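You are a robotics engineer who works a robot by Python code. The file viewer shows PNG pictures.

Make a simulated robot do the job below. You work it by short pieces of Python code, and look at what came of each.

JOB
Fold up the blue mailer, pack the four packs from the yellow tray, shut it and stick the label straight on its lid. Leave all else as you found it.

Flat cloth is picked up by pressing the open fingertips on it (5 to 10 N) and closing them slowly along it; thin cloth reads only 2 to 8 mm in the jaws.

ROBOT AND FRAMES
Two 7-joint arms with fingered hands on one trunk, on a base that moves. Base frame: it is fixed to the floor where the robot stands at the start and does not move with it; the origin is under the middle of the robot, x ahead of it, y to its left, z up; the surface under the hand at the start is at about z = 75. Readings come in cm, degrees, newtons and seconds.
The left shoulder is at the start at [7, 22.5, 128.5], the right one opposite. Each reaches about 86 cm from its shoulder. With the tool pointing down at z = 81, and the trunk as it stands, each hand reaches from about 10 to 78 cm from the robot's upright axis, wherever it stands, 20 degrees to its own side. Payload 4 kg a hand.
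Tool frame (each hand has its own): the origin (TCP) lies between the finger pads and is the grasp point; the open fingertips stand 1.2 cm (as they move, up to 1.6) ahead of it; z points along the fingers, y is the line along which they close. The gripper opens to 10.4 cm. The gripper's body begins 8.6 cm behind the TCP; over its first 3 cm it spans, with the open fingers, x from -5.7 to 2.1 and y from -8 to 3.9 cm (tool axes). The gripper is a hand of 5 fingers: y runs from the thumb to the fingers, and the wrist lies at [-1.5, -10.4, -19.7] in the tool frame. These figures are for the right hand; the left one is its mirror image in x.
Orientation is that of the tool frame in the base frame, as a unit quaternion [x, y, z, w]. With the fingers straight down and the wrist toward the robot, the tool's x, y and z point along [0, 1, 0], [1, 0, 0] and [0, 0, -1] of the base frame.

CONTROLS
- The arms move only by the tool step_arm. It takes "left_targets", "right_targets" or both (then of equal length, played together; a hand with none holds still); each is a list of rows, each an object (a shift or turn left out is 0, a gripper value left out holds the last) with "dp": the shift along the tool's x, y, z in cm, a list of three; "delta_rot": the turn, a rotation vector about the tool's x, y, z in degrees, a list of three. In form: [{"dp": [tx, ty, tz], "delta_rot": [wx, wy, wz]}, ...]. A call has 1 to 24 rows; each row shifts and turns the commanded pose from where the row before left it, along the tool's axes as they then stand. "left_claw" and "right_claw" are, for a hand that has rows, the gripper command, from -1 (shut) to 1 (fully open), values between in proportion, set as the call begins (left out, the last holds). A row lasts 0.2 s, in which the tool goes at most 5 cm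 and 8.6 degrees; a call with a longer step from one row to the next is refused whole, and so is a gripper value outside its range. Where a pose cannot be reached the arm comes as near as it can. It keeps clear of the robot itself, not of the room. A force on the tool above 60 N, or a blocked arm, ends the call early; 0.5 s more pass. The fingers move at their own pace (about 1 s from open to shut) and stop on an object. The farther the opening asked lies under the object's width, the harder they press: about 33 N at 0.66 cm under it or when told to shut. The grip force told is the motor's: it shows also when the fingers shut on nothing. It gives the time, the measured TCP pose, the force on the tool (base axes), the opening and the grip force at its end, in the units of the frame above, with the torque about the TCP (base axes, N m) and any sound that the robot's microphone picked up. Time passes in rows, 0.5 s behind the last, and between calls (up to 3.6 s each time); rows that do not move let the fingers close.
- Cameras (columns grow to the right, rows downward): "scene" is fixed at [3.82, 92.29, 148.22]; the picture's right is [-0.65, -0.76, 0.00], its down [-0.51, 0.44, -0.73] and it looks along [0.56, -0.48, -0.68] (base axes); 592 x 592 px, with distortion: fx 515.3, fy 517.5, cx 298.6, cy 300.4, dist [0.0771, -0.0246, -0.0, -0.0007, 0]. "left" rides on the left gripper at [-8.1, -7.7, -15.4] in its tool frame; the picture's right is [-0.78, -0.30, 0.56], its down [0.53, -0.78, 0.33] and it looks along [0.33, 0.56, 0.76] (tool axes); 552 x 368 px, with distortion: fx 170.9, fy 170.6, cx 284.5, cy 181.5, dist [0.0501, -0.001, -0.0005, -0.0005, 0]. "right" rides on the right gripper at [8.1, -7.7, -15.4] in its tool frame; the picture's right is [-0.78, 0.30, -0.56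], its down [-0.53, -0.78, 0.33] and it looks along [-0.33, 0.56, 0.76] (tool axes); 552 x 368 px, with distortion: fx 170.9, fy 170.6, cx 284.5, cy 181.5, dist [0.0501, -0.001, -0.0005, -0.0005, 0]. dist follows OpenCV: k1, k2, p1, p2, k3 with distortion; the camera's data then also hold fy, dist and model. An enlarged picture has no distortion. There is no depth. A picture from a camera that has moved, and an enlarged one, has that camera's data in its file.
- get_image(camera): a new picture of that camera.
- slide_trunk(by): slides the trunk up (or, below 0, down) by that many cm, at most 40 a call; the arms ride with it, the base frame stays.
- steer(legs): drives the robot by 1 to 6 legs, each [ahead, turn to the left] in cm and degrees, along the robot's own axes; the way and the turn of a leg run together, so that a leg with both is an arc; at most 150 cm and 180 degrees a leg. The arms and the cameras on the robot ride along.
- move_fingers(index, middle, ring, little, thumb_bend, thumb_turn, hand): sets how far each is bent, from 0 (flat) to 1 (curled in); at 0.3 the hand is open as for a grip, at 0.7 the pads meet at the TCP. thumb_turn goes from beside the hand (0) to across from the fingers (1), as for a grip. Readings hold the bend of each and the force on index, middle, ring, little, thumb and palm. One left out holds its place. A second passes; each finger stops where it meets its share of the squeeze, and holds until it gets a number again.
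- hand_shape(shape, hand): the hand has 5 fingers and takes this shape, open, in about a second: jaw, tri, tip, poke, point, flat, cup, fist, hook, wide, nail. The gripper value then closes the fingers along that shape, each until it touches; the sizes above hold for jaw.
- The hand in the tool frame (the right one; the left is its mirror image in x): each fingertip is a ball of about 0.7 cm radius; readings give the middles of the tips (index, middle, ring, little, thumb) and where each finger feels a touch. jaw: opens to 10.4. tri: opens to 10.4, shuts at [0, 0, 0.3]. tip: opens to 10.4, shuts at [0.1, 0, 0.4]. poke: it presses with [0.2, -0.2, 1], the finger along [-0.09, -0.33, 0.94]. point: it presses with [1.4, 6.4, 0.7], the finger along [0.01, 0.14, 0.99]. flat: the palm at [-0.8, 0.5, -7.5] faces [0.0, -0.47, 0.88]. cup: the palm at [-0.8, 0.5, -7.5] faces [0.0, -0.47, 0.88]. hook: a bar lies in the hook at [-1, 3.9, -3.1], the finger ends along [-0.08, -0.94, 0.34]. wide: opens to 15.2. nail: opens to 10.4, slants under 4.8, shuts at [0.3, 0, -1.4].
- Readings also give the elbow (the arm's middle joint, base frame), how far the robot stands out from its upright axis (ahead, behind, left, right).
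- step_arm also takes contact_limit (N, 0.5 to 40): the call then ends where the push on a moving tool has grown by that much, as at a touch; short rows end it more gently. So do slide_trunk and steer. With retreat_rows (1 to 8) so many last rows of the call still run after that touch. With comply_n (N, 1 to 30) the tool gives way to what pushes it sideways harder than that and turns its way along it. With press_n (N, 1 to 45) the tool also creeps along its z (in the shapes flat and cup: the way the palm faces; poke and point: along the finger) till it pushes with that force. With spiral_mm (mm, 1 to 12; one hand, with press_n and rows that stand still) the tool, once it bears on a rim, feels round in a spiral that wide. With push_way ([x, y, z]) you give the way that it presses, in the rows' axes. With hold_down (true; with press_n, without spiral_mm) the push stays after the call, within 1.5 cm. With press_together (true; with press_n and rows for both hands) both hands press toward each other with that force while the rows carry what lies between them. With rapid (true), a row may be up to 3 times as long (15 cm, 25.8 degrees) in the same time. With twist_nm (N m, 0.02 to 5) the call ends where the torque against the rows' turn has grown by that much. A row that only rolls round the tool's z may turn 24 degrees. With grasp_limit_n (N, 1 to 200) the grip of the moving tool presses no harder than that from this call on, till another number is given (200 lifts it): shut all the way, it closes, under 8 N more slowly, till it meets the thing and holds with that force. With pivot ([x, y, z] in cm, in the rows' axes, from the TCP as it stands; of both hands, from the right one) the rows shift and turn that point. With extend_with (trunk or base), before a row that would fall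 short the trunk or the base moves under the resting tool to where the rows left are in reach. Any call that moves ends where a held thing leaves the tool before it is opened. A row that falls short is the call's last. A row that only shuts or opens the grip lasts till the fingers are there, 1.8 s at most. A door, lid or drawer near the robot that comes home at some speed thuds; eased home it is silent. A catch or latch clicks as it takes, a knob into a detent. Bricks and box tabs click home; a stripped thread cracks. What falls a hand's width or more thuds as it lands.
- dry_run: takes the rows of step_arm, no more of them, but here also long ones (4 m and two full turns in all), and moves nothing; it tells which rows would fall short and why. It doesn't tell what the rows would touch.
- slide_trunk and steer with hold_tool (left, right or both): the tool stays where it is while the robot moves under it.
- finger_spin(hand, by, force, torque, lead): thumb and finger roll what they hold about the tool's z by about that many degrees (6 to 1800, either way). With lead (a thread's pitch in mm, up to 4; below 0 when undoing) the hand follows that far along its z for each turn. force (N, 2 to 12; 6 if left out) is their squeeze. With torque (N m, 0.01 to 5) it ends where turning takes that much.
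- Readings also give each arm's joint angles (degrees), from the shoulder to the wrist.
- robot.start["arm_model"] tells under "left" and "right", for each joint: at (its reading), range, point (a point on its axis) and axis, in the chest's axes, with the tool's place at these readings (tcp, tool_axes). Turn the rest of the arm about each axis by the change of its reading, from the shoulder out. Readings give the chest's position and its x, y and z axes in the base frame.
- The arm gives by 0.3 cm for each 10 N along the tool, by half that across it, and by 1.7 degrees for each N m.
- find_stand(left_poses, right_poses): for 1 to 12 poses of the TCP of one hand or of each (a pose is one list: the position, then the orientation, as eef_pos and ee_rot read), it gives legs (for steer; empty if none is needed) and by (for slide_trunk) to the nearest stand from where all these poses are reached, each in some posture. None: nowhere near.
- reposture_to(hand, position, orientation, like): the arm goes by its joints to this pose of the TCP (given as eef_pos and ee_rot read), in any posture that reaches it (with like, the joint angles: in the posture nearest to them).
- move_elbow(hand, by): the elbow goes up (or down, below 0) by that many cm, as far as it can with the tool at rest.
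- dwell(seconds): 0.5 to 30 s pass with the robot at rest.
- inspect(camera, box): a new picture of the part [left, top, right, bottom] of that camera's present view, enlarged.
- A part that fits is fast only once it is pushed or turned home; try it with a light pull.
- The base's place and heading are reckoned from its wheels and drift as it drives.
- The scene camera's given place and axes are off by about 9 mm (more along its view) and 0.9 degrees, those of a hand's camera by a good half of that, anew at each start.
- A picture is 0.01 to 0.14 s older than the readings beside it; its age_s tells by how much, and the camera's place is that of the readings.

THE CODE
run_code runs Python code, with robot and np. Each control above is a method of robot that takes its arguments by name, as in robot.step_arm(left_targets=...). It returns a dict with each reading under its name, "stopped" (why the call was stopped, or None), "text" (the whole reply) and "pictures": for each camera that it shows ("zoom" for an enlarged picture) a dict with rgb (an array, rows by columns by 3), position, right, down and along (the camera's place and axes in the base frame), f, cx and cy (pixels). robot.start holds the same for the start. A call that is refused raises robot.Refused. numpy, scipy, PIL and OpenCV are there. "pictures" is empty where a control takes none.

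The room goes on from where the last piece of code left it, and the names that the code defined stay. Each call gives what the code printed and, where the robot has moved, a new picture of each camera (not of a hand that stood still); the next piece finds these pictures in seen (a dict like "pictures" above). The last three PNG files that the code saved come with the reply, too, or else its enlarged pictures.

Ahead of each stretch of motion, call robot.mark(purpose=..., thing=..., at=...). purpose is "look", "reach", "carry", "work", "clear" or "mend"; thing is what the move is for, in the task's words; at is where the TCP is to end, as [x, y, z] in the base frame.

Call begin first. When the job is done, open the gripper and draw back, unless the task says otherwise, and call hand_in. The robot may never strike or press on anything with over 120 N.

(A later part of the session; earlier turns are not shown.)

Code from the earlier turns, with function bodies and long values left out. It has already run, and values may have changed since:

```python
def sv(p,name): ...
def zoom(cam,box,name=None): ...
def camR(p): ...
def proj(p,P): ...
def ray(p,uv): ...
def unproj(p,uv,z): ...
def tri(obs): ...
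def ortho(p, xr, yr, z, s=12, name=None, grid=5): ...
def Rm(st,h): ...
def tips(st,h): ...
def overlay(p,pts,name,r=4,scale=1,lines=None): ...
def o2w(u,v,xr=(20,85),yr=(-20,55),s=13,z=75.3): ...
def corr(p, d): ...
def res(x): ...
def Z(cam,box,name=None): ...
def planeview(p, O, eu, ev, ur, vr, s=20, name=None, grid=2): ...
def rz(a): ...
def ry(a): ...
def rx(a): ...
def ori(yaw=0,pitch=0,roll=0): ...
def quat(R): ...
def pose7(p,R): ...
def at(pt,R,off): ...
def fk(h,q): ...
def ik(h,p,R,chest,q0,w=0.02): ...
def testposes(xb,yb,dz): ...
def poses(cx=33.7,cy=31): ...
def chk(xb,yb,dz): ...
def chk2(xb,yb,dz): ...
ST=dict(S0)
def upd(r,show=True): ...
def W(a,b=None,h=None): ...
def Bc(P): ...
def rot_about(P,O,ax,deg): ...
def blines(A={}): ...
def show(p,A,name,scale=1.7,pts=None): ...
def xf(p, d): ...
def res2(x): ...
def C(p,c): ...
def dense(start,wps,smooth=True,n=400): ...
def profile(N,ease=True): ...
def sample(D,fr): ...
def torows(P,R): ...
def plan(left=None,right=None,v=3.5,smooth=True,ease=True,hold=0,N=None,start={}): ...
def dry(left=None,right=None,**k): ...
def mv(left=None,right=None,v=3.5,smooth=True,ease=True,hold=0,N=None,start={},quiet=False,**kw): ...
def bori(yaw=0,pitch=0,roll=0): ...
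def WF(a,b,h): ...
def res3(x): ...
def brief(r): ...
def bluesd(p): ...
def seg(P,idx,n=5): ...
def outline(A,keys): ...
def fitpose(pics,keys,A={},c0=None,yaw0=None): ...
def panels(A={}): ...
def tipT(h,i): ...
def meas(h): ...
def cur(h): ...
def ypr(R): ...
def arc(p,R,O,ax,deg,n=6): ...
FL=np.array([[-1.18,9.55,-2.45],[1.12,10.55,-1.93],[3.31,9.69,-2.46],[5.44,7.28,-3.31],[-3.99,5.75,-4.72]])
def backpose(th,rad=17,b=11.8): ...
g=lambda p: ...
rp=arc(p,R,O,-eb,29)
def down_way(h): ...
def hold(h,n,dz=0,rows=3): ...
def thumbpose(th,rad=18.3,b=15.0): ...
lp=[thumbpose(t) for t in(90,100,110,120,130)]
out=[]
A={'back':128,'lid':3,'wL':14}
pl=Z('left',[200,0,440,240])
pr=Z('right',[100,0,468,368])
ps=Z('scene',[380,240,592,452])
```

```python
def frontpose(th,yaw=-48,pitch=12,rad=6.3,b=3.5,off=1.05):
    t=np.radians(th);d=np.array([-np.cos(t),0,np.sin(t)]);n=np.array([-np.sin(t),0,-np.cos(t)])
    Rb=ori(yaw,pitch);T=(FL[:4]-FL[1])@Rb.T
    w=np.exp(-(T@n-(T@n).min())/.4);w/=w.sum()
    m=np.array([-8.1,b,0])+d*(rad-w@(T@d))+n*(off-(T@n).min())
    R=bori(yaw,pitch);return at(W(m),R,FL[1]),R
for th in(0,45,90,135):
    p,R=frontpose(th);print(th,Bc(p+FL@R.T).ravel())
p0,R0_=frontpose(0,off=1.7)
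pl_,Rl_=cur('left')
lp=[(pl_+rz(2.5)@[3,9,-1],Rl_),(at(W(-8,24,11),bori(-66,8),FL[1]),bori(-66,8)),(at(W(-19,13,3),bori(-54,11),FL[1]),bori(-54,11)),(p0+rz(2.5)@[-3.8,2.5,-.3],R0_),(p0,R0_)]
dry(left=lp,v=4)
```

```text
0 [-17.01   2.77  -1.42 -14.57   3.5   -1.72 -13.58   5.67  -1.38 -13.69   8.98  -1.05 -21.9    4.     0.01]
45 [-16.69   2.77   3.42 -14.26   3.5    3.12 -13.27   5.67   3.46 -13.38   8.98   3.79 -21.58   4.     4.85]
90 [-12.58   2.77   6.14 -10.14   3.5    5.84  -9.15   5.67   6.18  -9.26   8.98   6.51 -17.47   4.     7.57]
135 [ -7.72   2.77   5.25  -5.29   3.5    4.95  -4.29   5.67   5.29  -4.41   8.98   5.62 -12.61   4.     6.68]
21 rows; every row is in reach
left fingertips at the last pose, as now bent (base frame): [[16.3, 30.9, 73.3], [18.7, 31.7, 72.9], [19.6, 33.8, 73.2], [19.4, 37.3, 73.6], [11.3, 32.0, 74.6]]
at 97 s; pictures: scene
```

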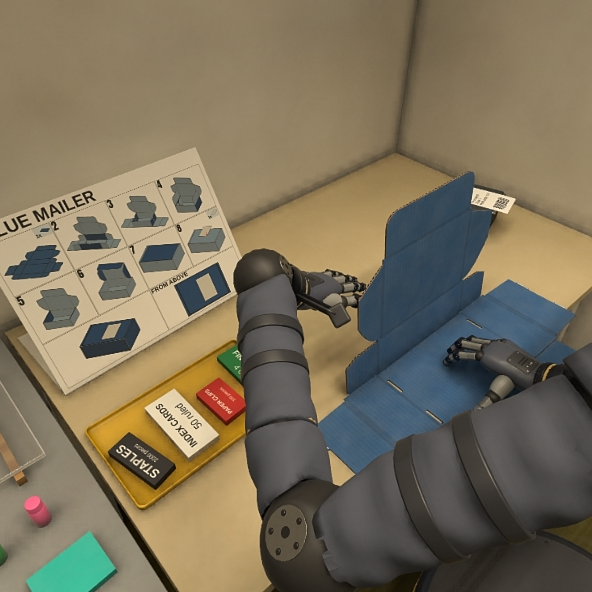

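```python
robot.mark(purpose='reach',thing='blue mailer (front wall)',at=[float(v) for v in frontpose(0,off=2.6)[0]])
r=mv(left=[(pl_+rz(2.5)@[3,9,-1],Rl_),(at(W(-8,25,11),bori(-66,8),FL[1]),bori(-66,8))],v=4,quiet=True)
r=upd(robot.move_fingers(thumb_turn=0.0,thumb_bend=0.7,hand='right'),False)
MR=np.array([-1.11,4.22,0.41]);Rh=bori(20,-12)
tr=tips(ST,'right')[1]
p0,R0_=frontpose(0,off=2.6)
rp=[(at(tr+[0,-1,1.8],bori(4,18),MR),bori(4,18)),(at(W(1.5,-5.5,2.4),bori(16,-6),MR),bori(16,-6)),(at(W(1.5,-6,1.2),Rh,MR),Rh)]
lp=[(at(W(-18,20,5),bori(-58,10),FL[1]),bori(-58,10)),(p0+rz(2.5)@[-4.3,3,0],R0_),(p0,R0_)]
dry(left=lp,right=rp)
r=mv(left=lp,right=rp,v=3.3);print(ST['right_fingertips'],Bc(tips(ST,'right')))
```

```text
13 rows; left hand would fall short: row 4, 5, 6, 7, 8, 9, 10, 11 (row 4: joint 3, 5 at its end (1 is at the shoulder); short by 3.4 cm and 2.0 degrees; another posture of the arm reaches the last pose; with extend_with the robot looks for a place from which the rows are in reach)
left fingertips at the last pose, as now bent (base frame): [[16.2, 31.0, 72.4], [18.6, 31.8, 72.1], [19.5, 33.9, 72.4], [19.2, 37.3, 72.7], [11.2, 32.0, 73.8]]
right fingertips at the last pose, as now bent (base frame): [[34.6, 24.8, 76.5], [35.4, 23.2, 76.4], [35.8, 21.7, 76.9], [36.7, 20.3, 78.2], [30.0, 32.1, 83.4]]
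  * left hand out of reach, approached as far as the arm can row 4 (row 4: joint 3, 5 at its end (1 is at the shoulder); short by 3.4 cm and 2.0 degrees)
l p [12.66, 60.03, 80.42] F [0.5, -0.1, -0.1] M [-0.01, 0.03, -0.01] w 0.0 ff [0.0, 0.0, 0.0, 0.1, 0.0, 0.1] el [-4.67, 87.9, 122.41]
r p [30.52, 27.97, 77.07] F [0.5, 0.5, -0.5] M [0.0, 0.0, 0.03] w 9.91 ff [0.1, 0.0, 0.1, 0.0, 0.1, 0.0] el [-4.77, 0.94, 92.41]
[[0.6, 4.22, 0.4], [-1.13, 4.56, 0.47], [-2.61, 4.36, 0.02], [-4.28, 4.21, -1.26], [9.42, 1.41, -6.39]] [[ 1.23  0.01  2.6 ]
 [ 1.7  -1.69  2.63]
 [ 1.49 -3.19  3.01]
 [ 1.11 -4.89  4.2 ]
 [-4.06  8.48  8.25]]
at 102 s; pictures: scene, right, left
```

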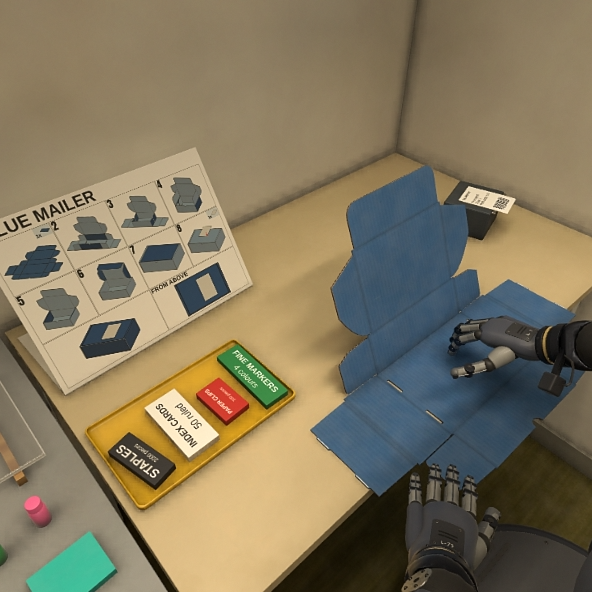

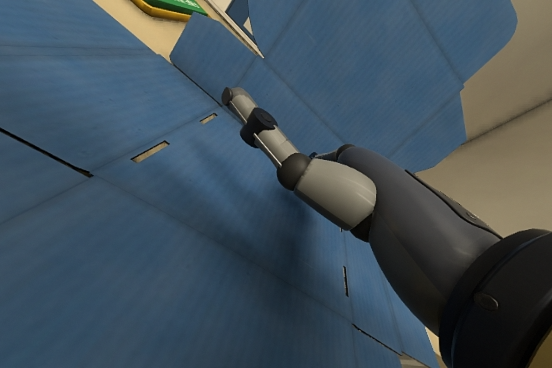

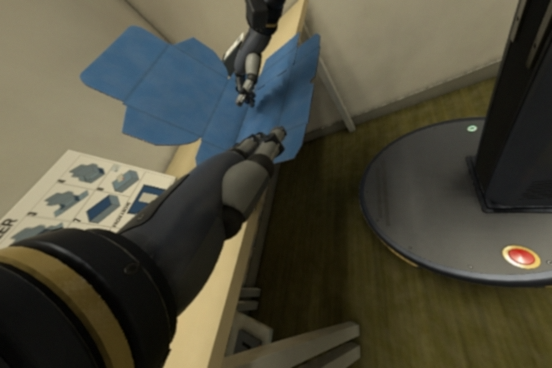

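```python
print(ST['left_joint angles'],ST['right_joint angles'],ST['chest position'],Bc(tips(ST,'left')),ypr(Rm(ST,'left')),cur('left')[0])
def ok(left=None,right=None,**k):
    rows,_=plan(left,right,**k);n=len(next(iter(rows.values())));assert n<=24,n
    r=robot.dry_run(**rows);t=r['text'].split('\n')[0]
    if 'every row is in reach' not in t: print(r['text'].split('fingertips')[0])
    return 'every row is in reach' in t
def go(left=None,right=None,v=3.5,smooth=True,ease=True,hold=0,N=None,**kw):
    assert ok(left,right,v=v,smooth=smooth,ease=ease,hold=hold,N=N),'not in reach'
    return mv(left,right,v=v,smooth=smooth,ease=ease,hold=hold,N=N,**kw)
lp=[(p0+rz(2.5)@[-4.3,3,0],R0_),(p0,R0_)]
print(ok(left=lp))
ch=np.array(ST['chest position'])
for th in(0,90,135):
    p,R=frontpose(th);q,e,el=ik('left',rz(-1.7)@(p-ch),rz(-1.7)@R,np.zeros(3),np.array([-40,35,-30,115,0,-20,0.]));print(th,q,e,el+ch)
p,R=meas('left');q,e,el=ik('left',rz(-1.7)@(p-ch),rz(-1.7)@R,np.zeros(3),np.array([-40,35,-30,115,0,-20,0.]));print(q,e,el+ch)
ps=Z('scene',[300,150,592,442]);show(ps,{'back':70,'lid':0,'wL':8},'o1.png')
```

```text
[76.3, 101.9, -147.8, 131.5, 165.0, -4.6, -139.8] [-18.9, 19.1, -45.3, 121.3, -41.6, -57.7, 53.8] [-3.88, 32.86, 122.83] [[-16.21  23.28   8.97]
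 [-13.66  23.35   8.62]
 [-12.18  25.11   9.01]
 [-11.32  28.4    9.48]
 [-20.6   25.67  10.62]] [-60.26   8.57   0.1 ] [12.43 60.1  80.35]
left hand would fall short: row 1, 2, 3, 4, 5, 6, 7, 8, 9, 10 (row 1: joint 3, 5 at its end (1 is at the shoulder); short by 1.2 cm and 1.0 degrees; another posture of the arm reaches the last pose; with extend_with the robot looks for a place from which the rows are in reach)
left 
False
0 [-44.55  27.36 -35.11 117.33  -5.82 -18.27  -3.2 ] 0.00028366500589516576 [-16.65  69.48 100.43]
90 [-40.2   31.07 -35.51 132.43  -1.6  -34.38  -1.98] 0.0005430214329678228 [-14.27  71.38  99.75]
135 [-29.75  31.31 -36.27 128.72   5.4  -37.77  -1.8 ] 0.0006735184598803002 [-9.78 71.48 97.03]
[-27.07  97.24 -53.1  131.35  76.21  15.66 -45.3 ] 0.010728167004815398 [  5.35  88.27 124.59]
at 102 s; pictures: scene, o1.png
```

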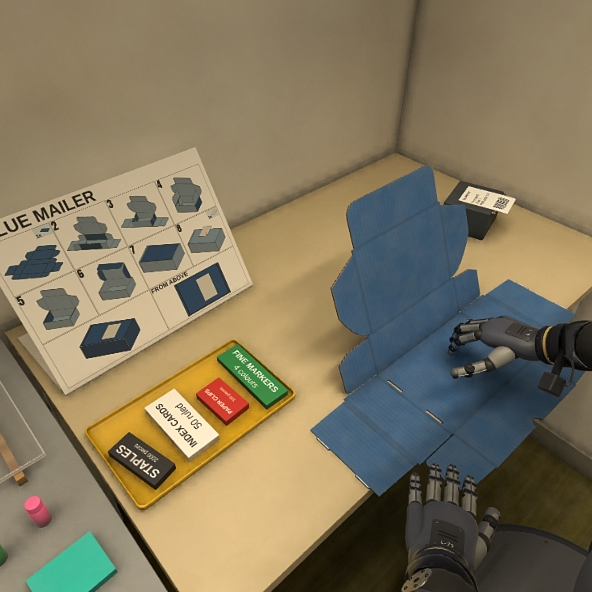

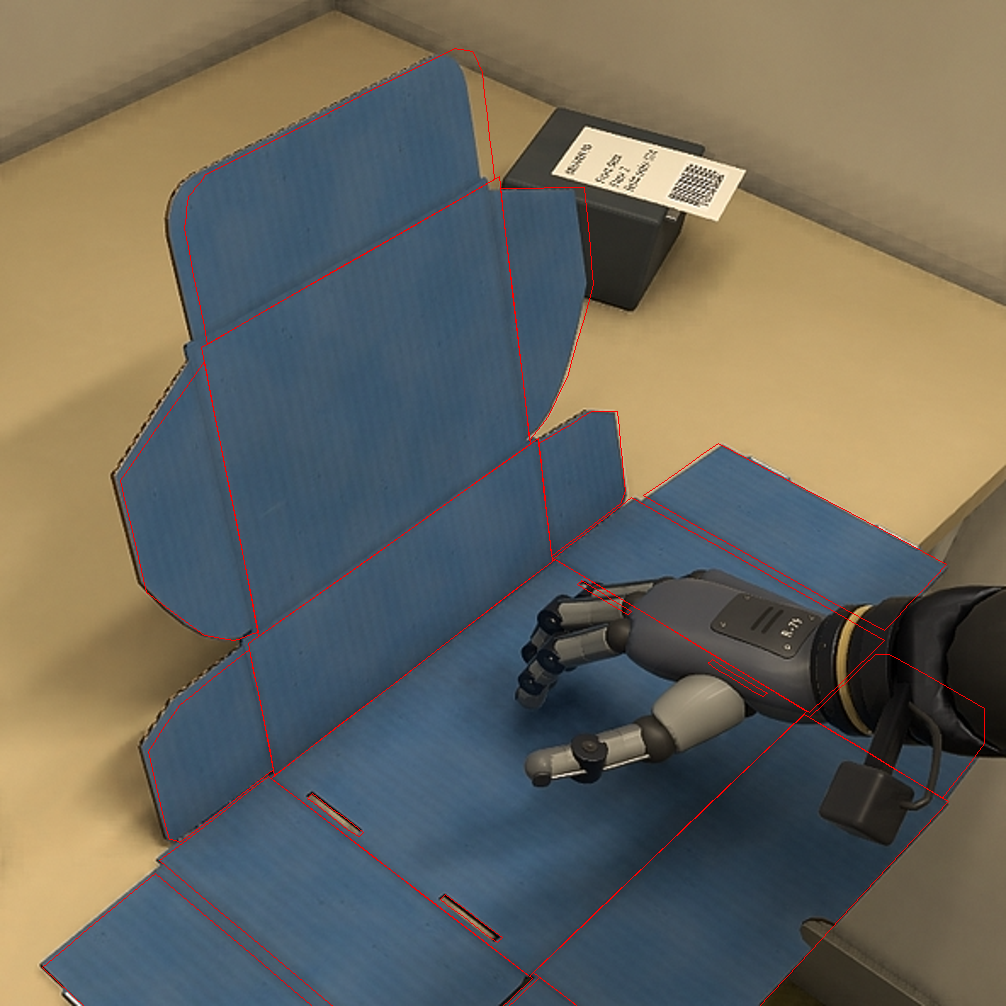

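```python
def chestT():
    return np.array(ST['chest position']),np.array(ST['chest axes']).T
def fkw(h,q):
    c,Q=chestT();p,R,pts=fk(h,q);return c+Q@p,Q@R,c+pts@Q.T
def ikw(h,p,R,q0,w=.02):
    c,Q=chestT();q,e,el=ik(h,Q.T@(p-c),Q.T@R,np.zeros(3),np.array(q0,float),w);return q,e,c+Q@el
Rt=bori(-52,11);pt=at(W(-20,14,5),Rt,FL[1])
q1,e,el=ikw('left',pt,Rt,[-45,45,-35,120,0,-15,0]);print(q1,e,el)
q0=np.array(ST['left_joint angles'])
for t in np.linspace(0,1,11):
    p,R,pts=fkw('left',q0+(q1-q0)*t);T=Bc(p+FL@R.T);print(round(t,1),T[1],T[3],T[4],'cam',p+R@[-8.1,-7.7,-15.4],'el',pts[3])
```

```text
[-66.    53.03 -21.7  131.64 -32.21  -9.2   33.52] 0.013834121125446042 [-16.28  80.9  112.83]
0.0 [-13.79  23.39   8.67] [-11.53  28.43   9.55] [-20.7   25.64  10.7 ] cam [ 0.57 64.6  94.53] el [ -4.56  87.85 122.56]
0.1 [-16.43  22.07   7.82] [-13.47  26.72   8.74] [-22.91  25.2   10.09] cam [ 0.23 65.26 94.46] el [ -1.57  88.36 122.82]
0.2 [-19.02  19.92   7.14] [-15.49  24.17   7.96] [-25.02  23.83   9.53] cam [-0.05 64.89 93.99] el [  1.03  88.55 121.73]
0.3 [-21.38  17.16   6.73] [-17.46  21.1    7.36] [-26.94  21.68   9.07] cam [-0.5  63.56 93.2 ] el [  2.77  88.43 119.57]
0.4 [-23.22  14.06   6.66] [-19.1   17.82   7.1 ] [-28.54  18.96   8.82] cam [-1.23 61.45 92.29] el [  3.3   88.02 116.75]
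0.5 [-24.27  10.98   6.9 ] [-20.16  14.76   7.16] [-29.59  15.98   8.8 ] cam [-2.19 58.82 91.49] el [  2.45  87.33 113.78]
0.6 [-24.33   8.41   7.28] [-20.43  12.41   7.4 ] [-29.93  13.2    8.93] cam [-3.27 56.03 90.92] el [  0.24  86.4  111.19]
0.7 [-23.44   6.96   7.5 ] [-19.96  11.33   7.53] [-29.5   11.19   9.  ] cam [-4.3  53.5  90.59] el [ -3.15  85.25 109.47]
0.8 [-21.95   7.2    7.22] [-19.1   12.01   7.29] [-28.54  10.56   8.73] cam [-5.23 51.69 90.39] el [ -7.35  83.93 109.02]
0.9 [-20.54   9.53   6.31] [-18.46  14.72   6.6 ] [-27.56  11.76   7.96] cam [-6.22 50.99 90.2 ] el [-11.91  82.47 110.1 ]
1.0 [-20.    13.99   4.99] [-18.73  19.38   5.72] [-27.25  14.98   6.82] cam [-7.54 51.7  90.04] el [-16.28  80.9  112.83]
at 102 s; pictures: none, as the robot has not moved
```

```python
def qtab(h,L,dz,q0):
    for k,(p,R) in L.items():
        q,e,el=ikw(h,p-[0,0,dz],R,q0);print('  ',k,np.round(q),round(e,2),el+[0,0,dz])
L={'pre':(at(W(-19,7,3),bori(-48,12),FL[1]),bori(-48,12)),'under':(p0+rz(2.5)@[-4.3,3,0],R0_),'f0':frontpose(0),'f90':frontpose(90),'f135':frontpose(135),
 'ear0':(at(W(-11.5,19,4),bori(-20,0),FL[1]),bori(-20,0)),'earB':(at(W(12,18.5,4),bori(-90,-20),FL[1]),bori(-90,-20)),
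 'side0':(at(W(-7,19,-2),bori(-30,12),FL[1]),bori(-30,12)),'roll':(W(-2,12.5,4),bori(-90))}
for dz in(0,6,12):
    print(dz);qtab('left',L,dz,[-20,35,-20,110,10,-30,0])
```

```text
0
   pre [-60.  32. -28. 127.  -4. -14.  -8.] 0.0 [-21.89  71.39 107.01]
   under [-52.  29. -30. 114.  -2.  -8.  -9.] 0.0 [-20.25  69.83 103.49]
   f0 [-45.  26. -34. 117.  -3. -18.  -7.] 0.0 [-18.14  68.62 100.5 ]
   f90 [-41.  30. -35. 132.  -0. -34.  -4.] 0.0 [-15.78  70.66  99.76]
   f135 [-30.  31. -35. 129.   6. -38.  -3.] 0.0 [-11.29  70.91  96.98]
   ear0 [-66.  19. -12. 140.  -8. -36.   7.] 0.0 [-25.72  65.01 108.31]
   earB [ 27.  35. -31.  94.  58. -92. -60.] 0.0 [16.09 73.92 99.  ]
   side0 [-51.  30. -15. 117.   7. -12.   0.] 0.0 [-19.07  71.09 103.11]
   roll [ 11.  33. -39. 114.  59. -73. -45.] 0.0 [ 8.98 72.57 95.27]
6
   pre [-53.  30. -30. 115.  -2.  -8.  -9.] 0.0 [-20.32  70.27 109.9 ]
   under [-45.  26. -33. 100.  -0.  -1. -10.] 0.0 [-18.15  68.47 106.42]
   f0 [-40.  24. -35. 104.  -1. -10.  -8.] 0.0 [-16.32  67.3  104.27]
   f90 [-38.  28. -35. 120.   1. -25.  -5.] 0.0 [-14.92  69.73 104.53]
   f135 [-28.  29. -37. 117.   7. -28.  -5.] 0.0 [-10.6   70.07 102.16]
   ear0 [-61.  16. -12. 128.  -6. -29.   4.] 0.0 [-24.67  63.49 111.65]
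   earB [ 24.  32. -32.  86.  54. -85. -65.] 0.0 [ 15.21  72.49 103.5 ]
   side0 [-44.  28. -19. 104.   8.  -5.  -1.] 0.0 [-17.02  69.94 106.31]
   roll [  8.  30. -40. 105.  57. -67. -53.] 0.0 [  7.63  71.31 100.25]
12
   pre [-46.  27. -33. 101.   0.  -1. -10.] 0.0 [-18.24  68.91 112.77]
   under [-37.  23. -36.  84.   1.   7. -10.] 0.0 [-15.42  66.67 109.33]
   f0 [-33.  21. -38.  89.   1.  -1.  -9.] 0.0 [-13.83  65.66 107.89]
   f90 [-34.  26. -37. 107.   3. -17.  -6.] 0.0 [-13.43  68.5  108.88]
   f135 [-25.  27. -39. 103.   8. -19.  -6.] 0.0 [ -9.14  68.92 106.91]
   ear0 [-55.  14. -13. 115.  -4. -22.   2.] 0.0 [-23.03  62.28 114.85]
   earB [ 23.  28. -33.  76.  51. -78. -71.] 0.0 [ 14.94  70.46 108.13]
   side0 [-36.  26. -24.  88.   9.   3.  -2.] 0.0 [-14.26  68.62 109.47]
   roll [  6.  27. -41.  94.  57. -61. -62.] 0.0 [  6.88  69.34 105.13]
at 102 s; pictures: none, as the robot has not moved
```

```python
robot.mark(purpose='mend',thing='left arm posture (it met its joint limits on the way to the front wall)',at=[float(v) for v in L['pre'][0]])
upd(robot.slide_trunk(by=6),False)
pt,Rt=L['pre']
q1,e,el=ikw('left',pt,Rt,[-53,30,-30,115,-2,-8,-9]);print(q1,e,el)
q0=np.array(ST['left_joint angles']);print(q0)
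for t in np.linspace(0,1,11):
    p,R,pts=fkw('left',q0+(q1-q0)*t);T=Bc(p+FL@R.T);print(round(t,1),T[1],T[3],T[4],'cam',p+R@[-8.1,-7.7,-15.4],'el',pts[3])
p,R=meas('right');print('rcam',Bc(p+R@[8.1,-7.7,-15.4]),'rwrist',Bc(p+R@[-1.5,-10.4,-19.7]),Bc(tips(ST,'right'))[4])
```

```text
[-53.17  29.82 -29.86 115.46  -1.76  -8.59  -8.73] 1.8974354465184775e-05 [-20.47  70.36 109.66]
[  75.4  102.1 -146.8  131.8  163.3   -4.6 -138.1]
0.0 [-13.95  23.35  14.5 ] [-11.69  28.38  15.39] [-20.87  25.6   16.53] cam [  0.4   64.55 100.36] el [ -4.8   87.8  128.36]
0.1 [-16.24  21.86  12.85] [-13.12  26.39  13.89] [-22.64  25.23  15.  ] cam [ 0.77 65.57 99.28] el [ -0.63  88.43 127.89]
0.2 [-18.46  19.11  11.5 ] [-14.68  23.11  12.49] [-24.27  23.45  13.58] cam [ 1.21 65.06 97.67] el [  2.86  88.44 125.7 ]
0.3 [-20.53  15.32  10.61] [-16.32  18.91  11.45] [-25.82  20.39  12.39] cam [ 1.32 63.05 95.7 ] el [  5.08  87.84 122.19]
0.4 [-22.19  10.87  10.3 ] [-17.78  14.25  10.96] [-27.18  16.37  11.61] cam [ 0.93 59.81 93.72] el [  5.64  86.64 117.91]
0.5 [-23.08   6.29  10.53] [-18.69   9.72  10.98] [-28.1   11.87  11.32] cam [ 0.07 55.76 92.08] el [  4.37  84.91 113.53]
0.6 [-22.88   2.31  10.97] [-18.73   6.04  11.21] [-28.26   7.58  11.35] cam [-1.02 51.46 90.95] el [  1.32  82.69 109.7 ]
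0.7 [-21.58  -0.27  10.98] [-17.92   3.95  11.04] [-27.57   4.31  11.21] cam [-2.12 47.53 90.22] el [ -3.2   80.05 107.04]
0.8 [-19.69  -0.67   9.84] [-16.79   4.11   9.84] [-26.35   2.84  10.27] cam [-3.21 44.6  89.6 ] el [ -8.75  77.07 105.99]
0.9 [-18.33   1.68   7.1 ] [-16.41   6.93   7.26] [-25.51   3.8    8.08] cam [-4.62 43.13 88.77] el [-14.72  73.82 106.84]
1.0 [-19.   7.   3.] [-18.12  12.48   3.67] [-26.33   7.5    4.73] cam [-6.99 43.43 87.68] el [-20.47  70.36 109.66]
rcam [-15.2    6.49  20.13] rwrist [-18.31  -3.35  23.52] [-4.11  8.59 13.85]
at 104 s; pictures: scene, right, left
```

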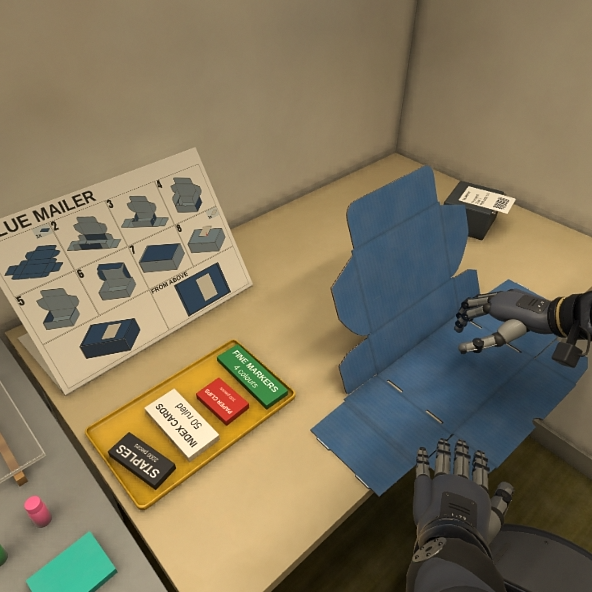

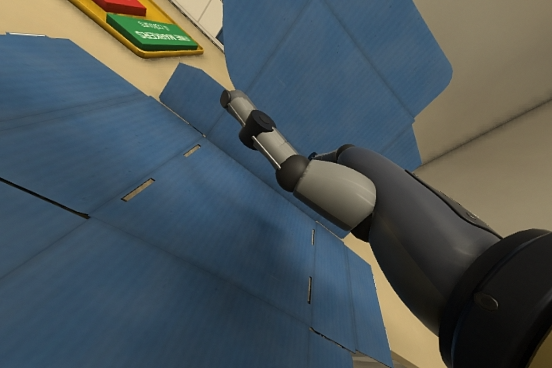

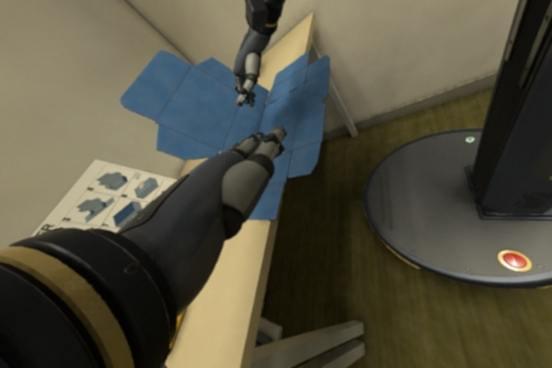

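```python
print(ST['right_fingertips'],ST['right_bend'])
robot.mark(purpose='reach',thing='blue mailer (hold its floor down)',at=[float(v) for v in at(W(2,-6,.8),Rh,MR)])
upd(robot.move_fingers(thumb_bend=1.0,hand='right'),False)
Rh=bori(15,-14)
r=go(right=[(at(W(2,-5.5,3.5),bori(13,-8),MR),bori(13,-8)),(at(W(2,-6,1.1),Rh,MR),Rh)],v=3,quiet=True)
r=hold('right',24,-.3,5);print(ST['right_fingertips'],ST['right_bend'],Bc(tips(ST,'right')))
robot.mark(purpose='mend',thing='left arm posture',at=[float(v) for v in pt])
r=upd(robot.reposture_to(hand='left',position=[float(v) for v in pt],orientation=quat(Rt),like=[float(v) for v in q1]));print(ST['left_joint angles'])
```

```text
[[0.6, 4.22, 0.4], [-1.13, 4.56, 0.47], [-2.61, 4.36, 0.02], [-4.28, 4.21, -1.26], [9.41, 1.23, -6.16]] [0.43, 0.41, 0.43, 0.43, 0.34, 0.14]
  * left_mean force [-0.17, -0.01, -0.04]
  * right_mean force [0.24, -2.33, 20.56]
  * right_still pressing with 24
  * right_touch [[0.91, 4.14, 1.12], [-0.81, 4.01, 1.22], None, None, None]
l p [12.29, 60.07, 86.38] F [0.5, -0.2, -0.2] M [0.01, 0.01, 0.0] w 0.0 ff [0.2, 0.0, 0.0, 0.1, 0.0, 0.0] el [-4.38, 88.02, 128.46]
r p [31.91, 23.09, 77.18] F [0.0, -2.5, 23.9] M [0.31, -0.83, -0.06] w 4.81 ff [16.7, 7.3, 0.0, 0.0, 0.1, 0.1] el [4.71, -1.69, 97.92]
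[[0.43, 3.84, 0.35], [-1.11, 4.0, 0.3], [-2.61, 4.36, 0.02], [-4.15, 4.21, -1.23], [3.96, 4.1, -4.93]] [0.46, 0.45, 0.43, 0.44, 1.0, 0.26] [[ 1.76 -4.47  0.78]
 [ 2.32 -5.92  0.79]
 [ 3.1  -7.26  1.  ]
 [ 3.59 -8.73  2.25]
 [ 2.11 -0.73  5.9 ]]
  * right_still pressing with 24
  * right_touch [[0.87, 4.12, 1.04], [-0.83, 4.01, 1.22], None, None, None]
l p [6.39, 41.46, 74.25] F [-0.8, 0.2, 0.1] M [0.02, 0.02, 0.01] w 0.0 ff [0.1, 0.0, 0.0, 0.1, 0.0, 0.1] el [-20.72, 70.42, 109.78]
r p [31.89, 23.08, 77.17] F [0.3, -3.5, 23.3] M [0.29, -0.78, -0.04] w 4.77 ff [16.4, 7.0, 0.0, 0.0, 0.0, 0.0] el [4.71, -1.69, 97.92]
[-53.0, 29.6, -29.8, 115.4, -0.6, -8.7, -9.9]
at 114 s; pictures: scene, right, left
```

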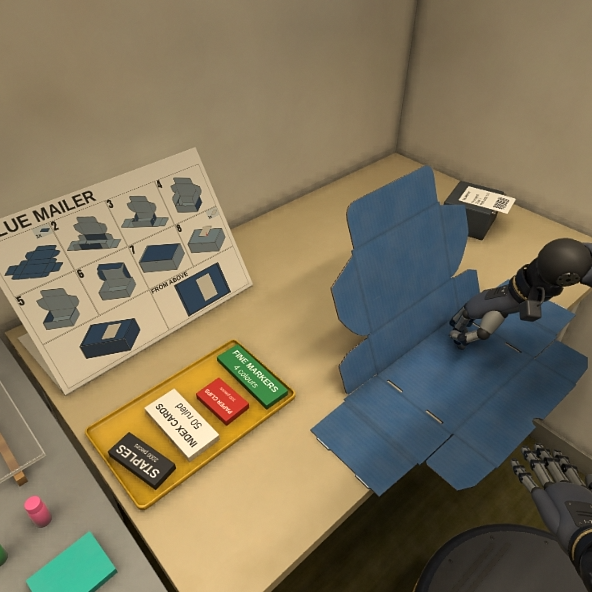

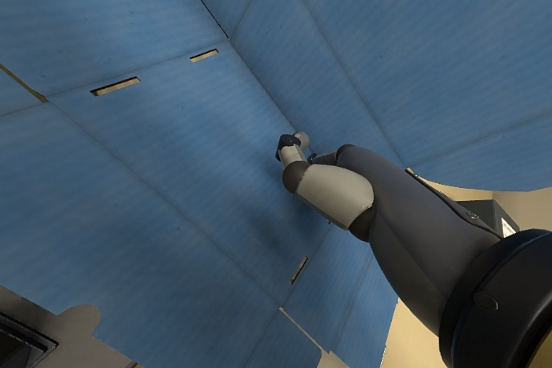

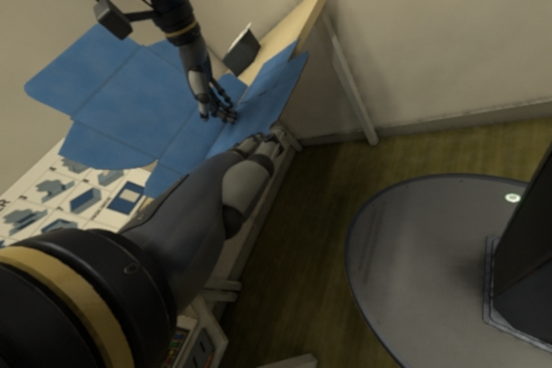

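```python
p0,R0_=frontpose(0,off=2.4)
robot.mark(purpose='reach',thing='blue mailer (under the front wall)',at=[float(v) for v in p0])
r=go(left=[(p0+rz(2.5)@[-4.6,3.2,1.5],R0_),(p0+rz(2.5)@[-3.6,2.6,-.1],R0_),(p0,R0_)],v=3,quiet=True)
lp=[frontpose(t) for t in(0,15,30,45,60,75,90,105,120)]
robot.mark(purpose='work',thing='blue mailer (fold the front wall up and over)',at=[float(v) for v in lp[-1][0]])
r=go(left=lp,v=1.2,hold=2);print(Bc(tips(ST,'left')))
A={'back':69,'wL':8,'front':120}
show(Z('right',[0,0,368,368]),A,'o1.png');show(Z('scene',[370,260,592,482]),A,'o2.png')
```

```text
* left_mean force [-3.24, -0.56, 0.11]
  * left_touch [None, None, [3.56, 10.34, -2.26], None, None]
  * right_mean force [0.56, -1.66, 22.55]
  * right_still pressing with 24
  * right_touch [[0.94, 4.18, 1.07], [-0.81, 3.96, 1.23], None, None, None]
l p [18.55, 38.4, 77.01] F [-4.1, 0.1, 0.4] M [0.01, -0.19, -0.21] w 0.0 ff [0.1, 0.0, 3.2, 0.0, 0.0, 0.1] el [-12.56, 69.72, 102.62]
r p [31.88, 23.09, 77.18] F [0.7, -1.9, 22.0] M [0.3, -0.83, -0.1] w 4.77 ff [15.5, 7.3, 0.0, 0.0, 0.0, 0.1] el [4.71, -1.69, 97.92]
[[ -9.42   2.64   6.13]
 [ -6.95   3.33   5.86]
 [ -6.08   5.43   5.8 ]
 [ -6.01   8.77   6.84]
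 [-14.33   3.94   7.51]]
at 120 s; pictures: scene, left, o1.png, o2.png
```

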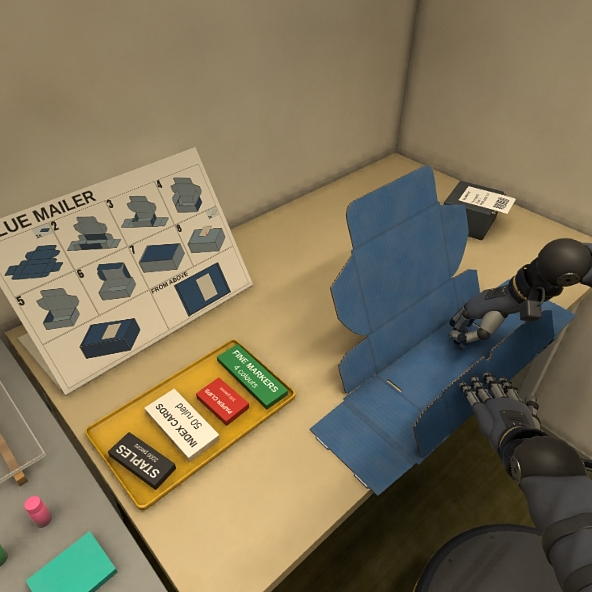

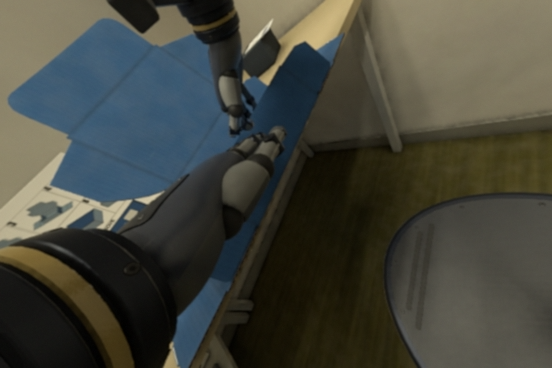

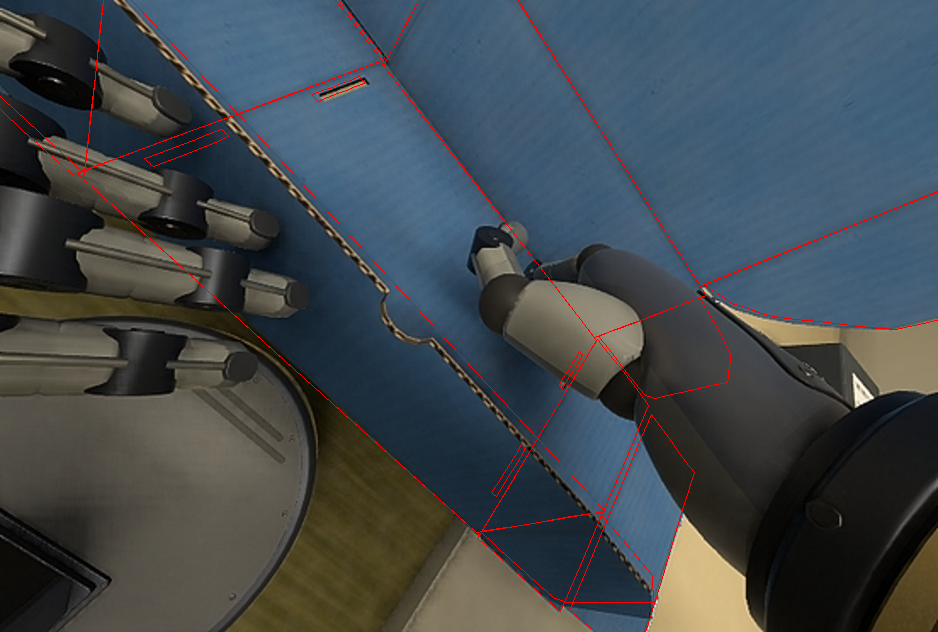

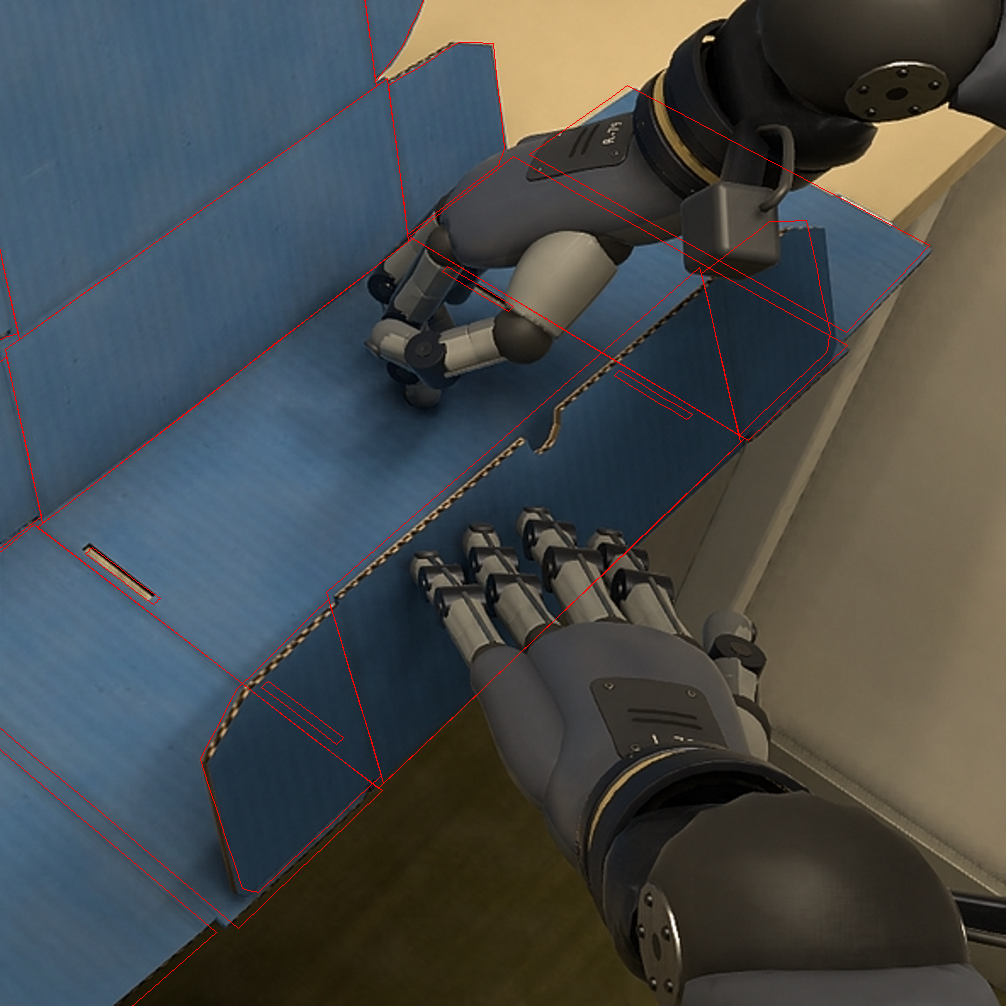

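```python
r=go(left=[frontpose(t) for t in(129,138,147)],v=.45,hold=0,contact_limit=2.5);print(Bc(tips(ST,'left')))
A={'back':69,'wL':8,'front':135}
show(Z('right',[0,0,368,368]),A,'o1.png')
```

```text
STOPPED stopped in row 9 (left hand): the force on the tool changed by as much as was asked; the commanded pose now lies on the row's line, as far along as the tool got
  * left_touch [None, None, [3.64, 10.31, -2.42], None, None]
  * right_still pressing with 24
  * right_touch [[0.94, 4.19, 1.06], [-0.81, 3.99, 1.2], None, None, None]
  * stopped in row 9 (left hand) the force on the tool changed by as much as was asked; the commanded pose now lies on the row's line, as far along as the tool got
l p [20.89, 38.59, 76.13] F [-1.0, -0.1, 3.7] M [-0.13, -0.3, -0.07] w 0.0 ff [0.0, 0.0, 2.8, 0.0, 0.0, 0.1] el [-10.55, 69.69, 101.68]
r p [31.88, 23.09, 77.18] F [0.7, -2.1, 24.1] M [0.3, -0.78, -0.11] w 4.79 ff [15.9, 7.1, 0.0, 0.0, 0.0, 0.1] el [4.71, -1.69, 97.92]
[[ -7.09   2.76   5.32]
 [ -4.62   3.45   5.07]
 [ -3.51   5.39   5.93]
 [ -3.71   8.9    6.04]
 [-12.02   4.04   6.65]]
at 122 s; pictures: scene, left, o1.png
```

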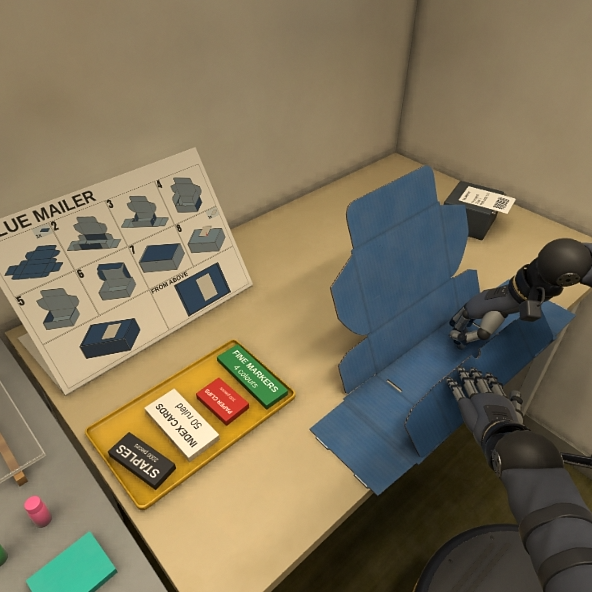

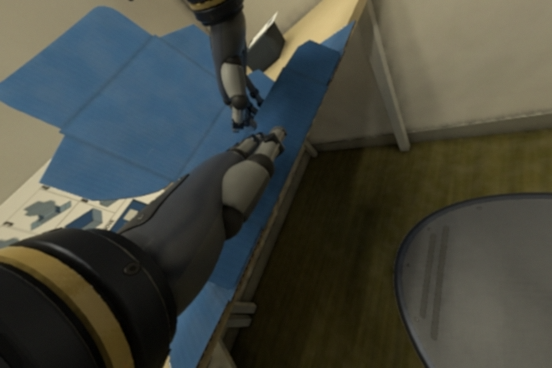

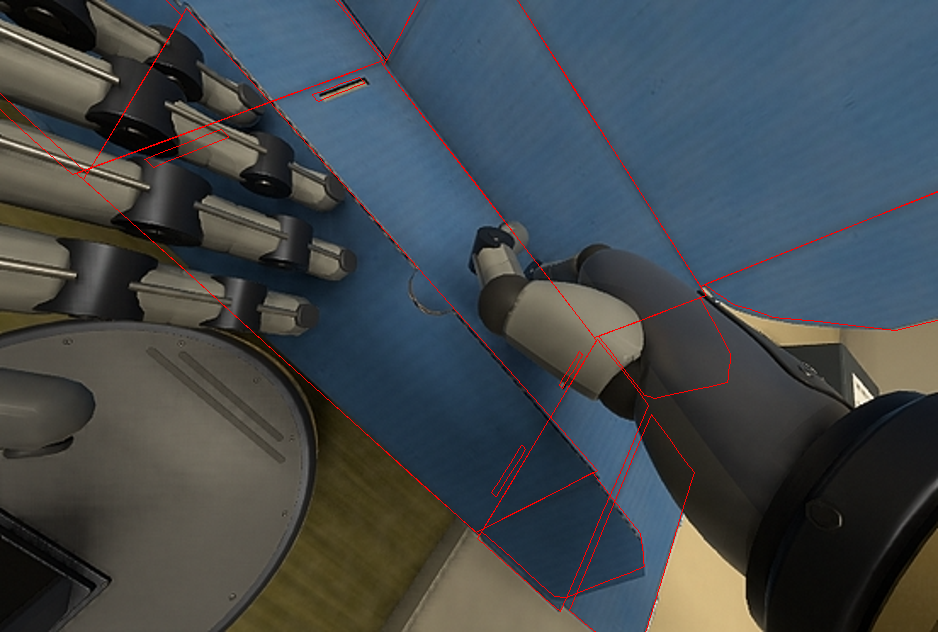

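```python
p,R=cur('left')
r=go(left=[(p+rz(2.5)@[-.2,0,-1.1],R)],N=3,hold=2);print(Bc(tips(ST,'left')))
show(Z('right',[0,0,368,368]),{'back':69,'wL':8,'front':136},'o1.png')
```

```text
* left_mean force [-3.03, 0.96, 5.98]
  * left_touch [None, None, [3.62, 10.24, -2.32], None, None]
  * right_mean force [1.15, -2.05, 22.26]
  * right_still pressing with 24
  * right_touch [[0.91, 4.21, 1.07], [-0.81, 4.03, 1.18], None, None, None]
l p [20.57, 38.46, 75.1] F [-2.2, 0.5, 6.1] M [-0.28, -0.63, -0.09] w 0.0 ff [0.1, 0.0, 6.1, 0.0, 0.0, 0.0] el [-10.64, 69.3, 101.48]
r p [31.86, 23.09, 77.18] F [0.2, -2.6, 21.9] M [0.34, -0.85, -0.06] w 4.79 ff [15.7, 6.8, 0.1, 0.0, 0.0, 0.0] el [4.71, -1.69, 97.92]
[[ -7.39   2.73   4.41]
 [ -4.93   3.45   4.18]
 [ -3.94   5.45   4.69]
 [ -4.08   8.92   5.11]
 [-12.35   3.98   5.68]]
at 123 s; pictures: scene, left, o1.png
```

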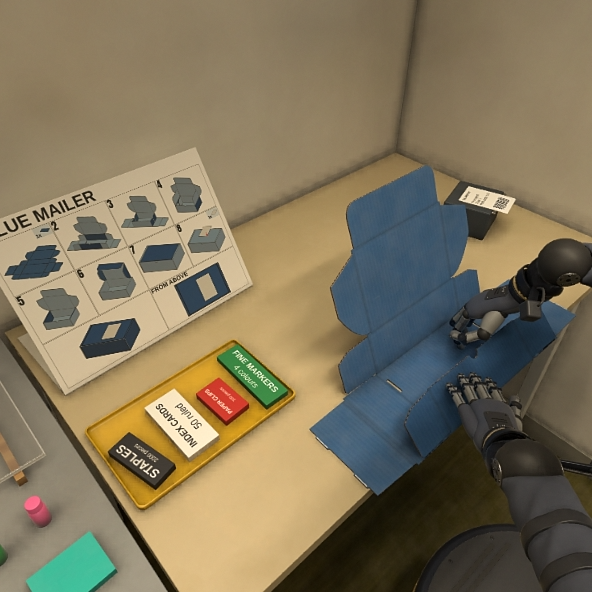

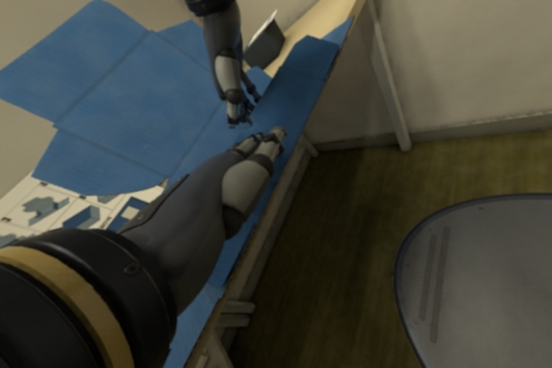

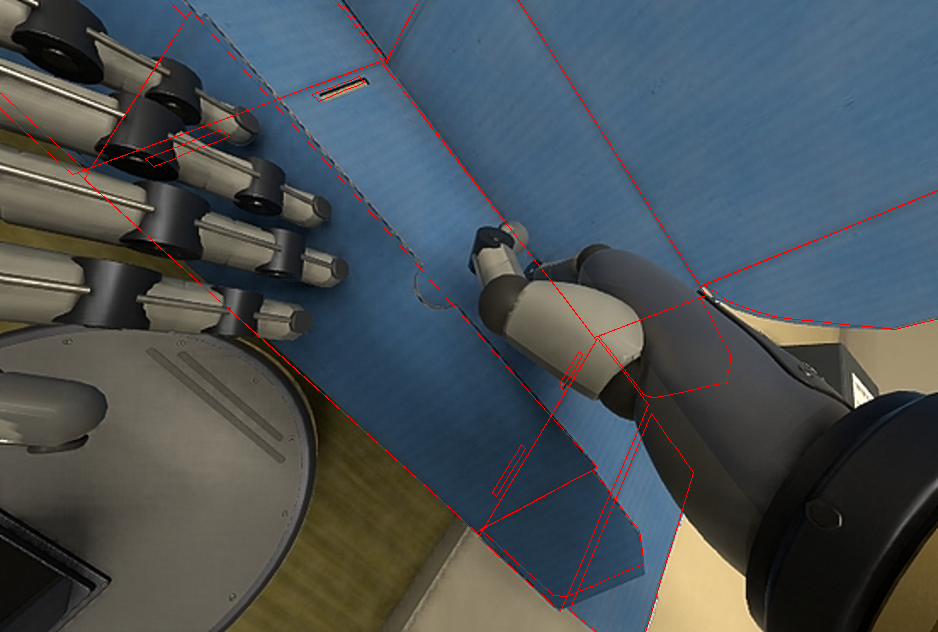

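```python
def earpose(which,phi,yaw,pitch=8,side=1,wall=None,rad=5.5,s=2.8,off=1.05,T0=None,idx=(0,1,2,3),soft=.4):
    # which: -1 front, +1 back; side: +1 left, -1 right
    T0=(FL if side==1 else FL*[-1,1,1]) if T0 is None else T0
    wl=np.radians(wall if wall is not None else(83 if which<0 else 74));f=np.radians(phi)
    up=np.array([which*np.cos(wl),0,np.sin(wl)]);inw=np.array([-which*np.sin(wl),0,np.cos(wl)]);out=np.array([0,side,0.])
    d=out*np.cos(f)+inw*np.sin(f);n=out*np.sin(f)-inw*np.cos(f)
    Rb=ori(yaw,pitch);T=(T0[list(idx)]-T0[1])@Rb.T
    w=np.exp(-(T@n-(T@n).min())/soft);w/=w.sum()
    m=np.array([which*8.1,side*12.23,0])+up*(s-w@(T@up))+d*(rad-w@(T@d))+n*(off-(T@n).min())
    R=bori(yaw,pitch);return at(W(m),R,T0[1]),R
EF=[earpose(-1,f,y) for f,y in((0,-52),(20,-58),(40,-65),(60,-72),(80,-78),(100,-84),(120,-88),(133,-90),(143,-90))]
for p,R in EF[::2]: print(Bc(p+FL@R.T).ravel())
pre=earpose(-1,0,-52,off=2.6)
lp=[frontpose(110),frontpose(85,off=1.6,rad=5.8),(at(W(-13.5,9,4),bori(-50,10),FL[1]),bori(-50,10)),pre]
robot.mark(purpose='reach',thing='blue mailer (left front ear)',at=[float(v) for v in pre[0]])
r=go(left=lp,v=3,quiet=True);print(ST['left_joint angles'],Bc(tips(ST,'left')))
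show(Z('right',[0,0,368,368]),{'back':69,'wL':8,'front':80},'o1.png')
print(ok(left=EF,v=1.5))
```

```text
[-13.27  13.11   2.31 -10.8   13.69   1.93  -9.64  15.77   2.34  -9.51  19.05   2.84 -17.99  14.6    4.03]
[ -9.26  16.08   3.23  -6.72  16.09   2.86  -5.13  17.85   3.26  -4.26  21.02   3.77 -13.53  18.59   4.95]
[-5.69 14.78  3.73 -3.22 14.22  3.36 -1.27 15.58  3.76  0.29 18.48  4.27 -9.29 18.19  5.45]
[-3.92 10.8   3.55 -1.58  9.82  3.18  0.57 10.82  3.58  2.61 13.39  4.09 -6.87 14.78  5.27]
[-4.4   8.56  3.31 -2.1   7.5   2.94  0.09  8.43  3.34  2.22 10.93  3.85 -7.21 12.64  5.03]
[-38.1, 48.8, -33.4, 116.8, 14.4, -14.3, -4.3] [[-14.69  13.22   2.21]
 [-12.2   13.74   1.83]
 [-10.92  15.83   2.14]
 [-10.81  19.04   3.04]
 [-19.41  14.78   3.96]]
True
at 125 s; pictures: scene, left, o1.png
```

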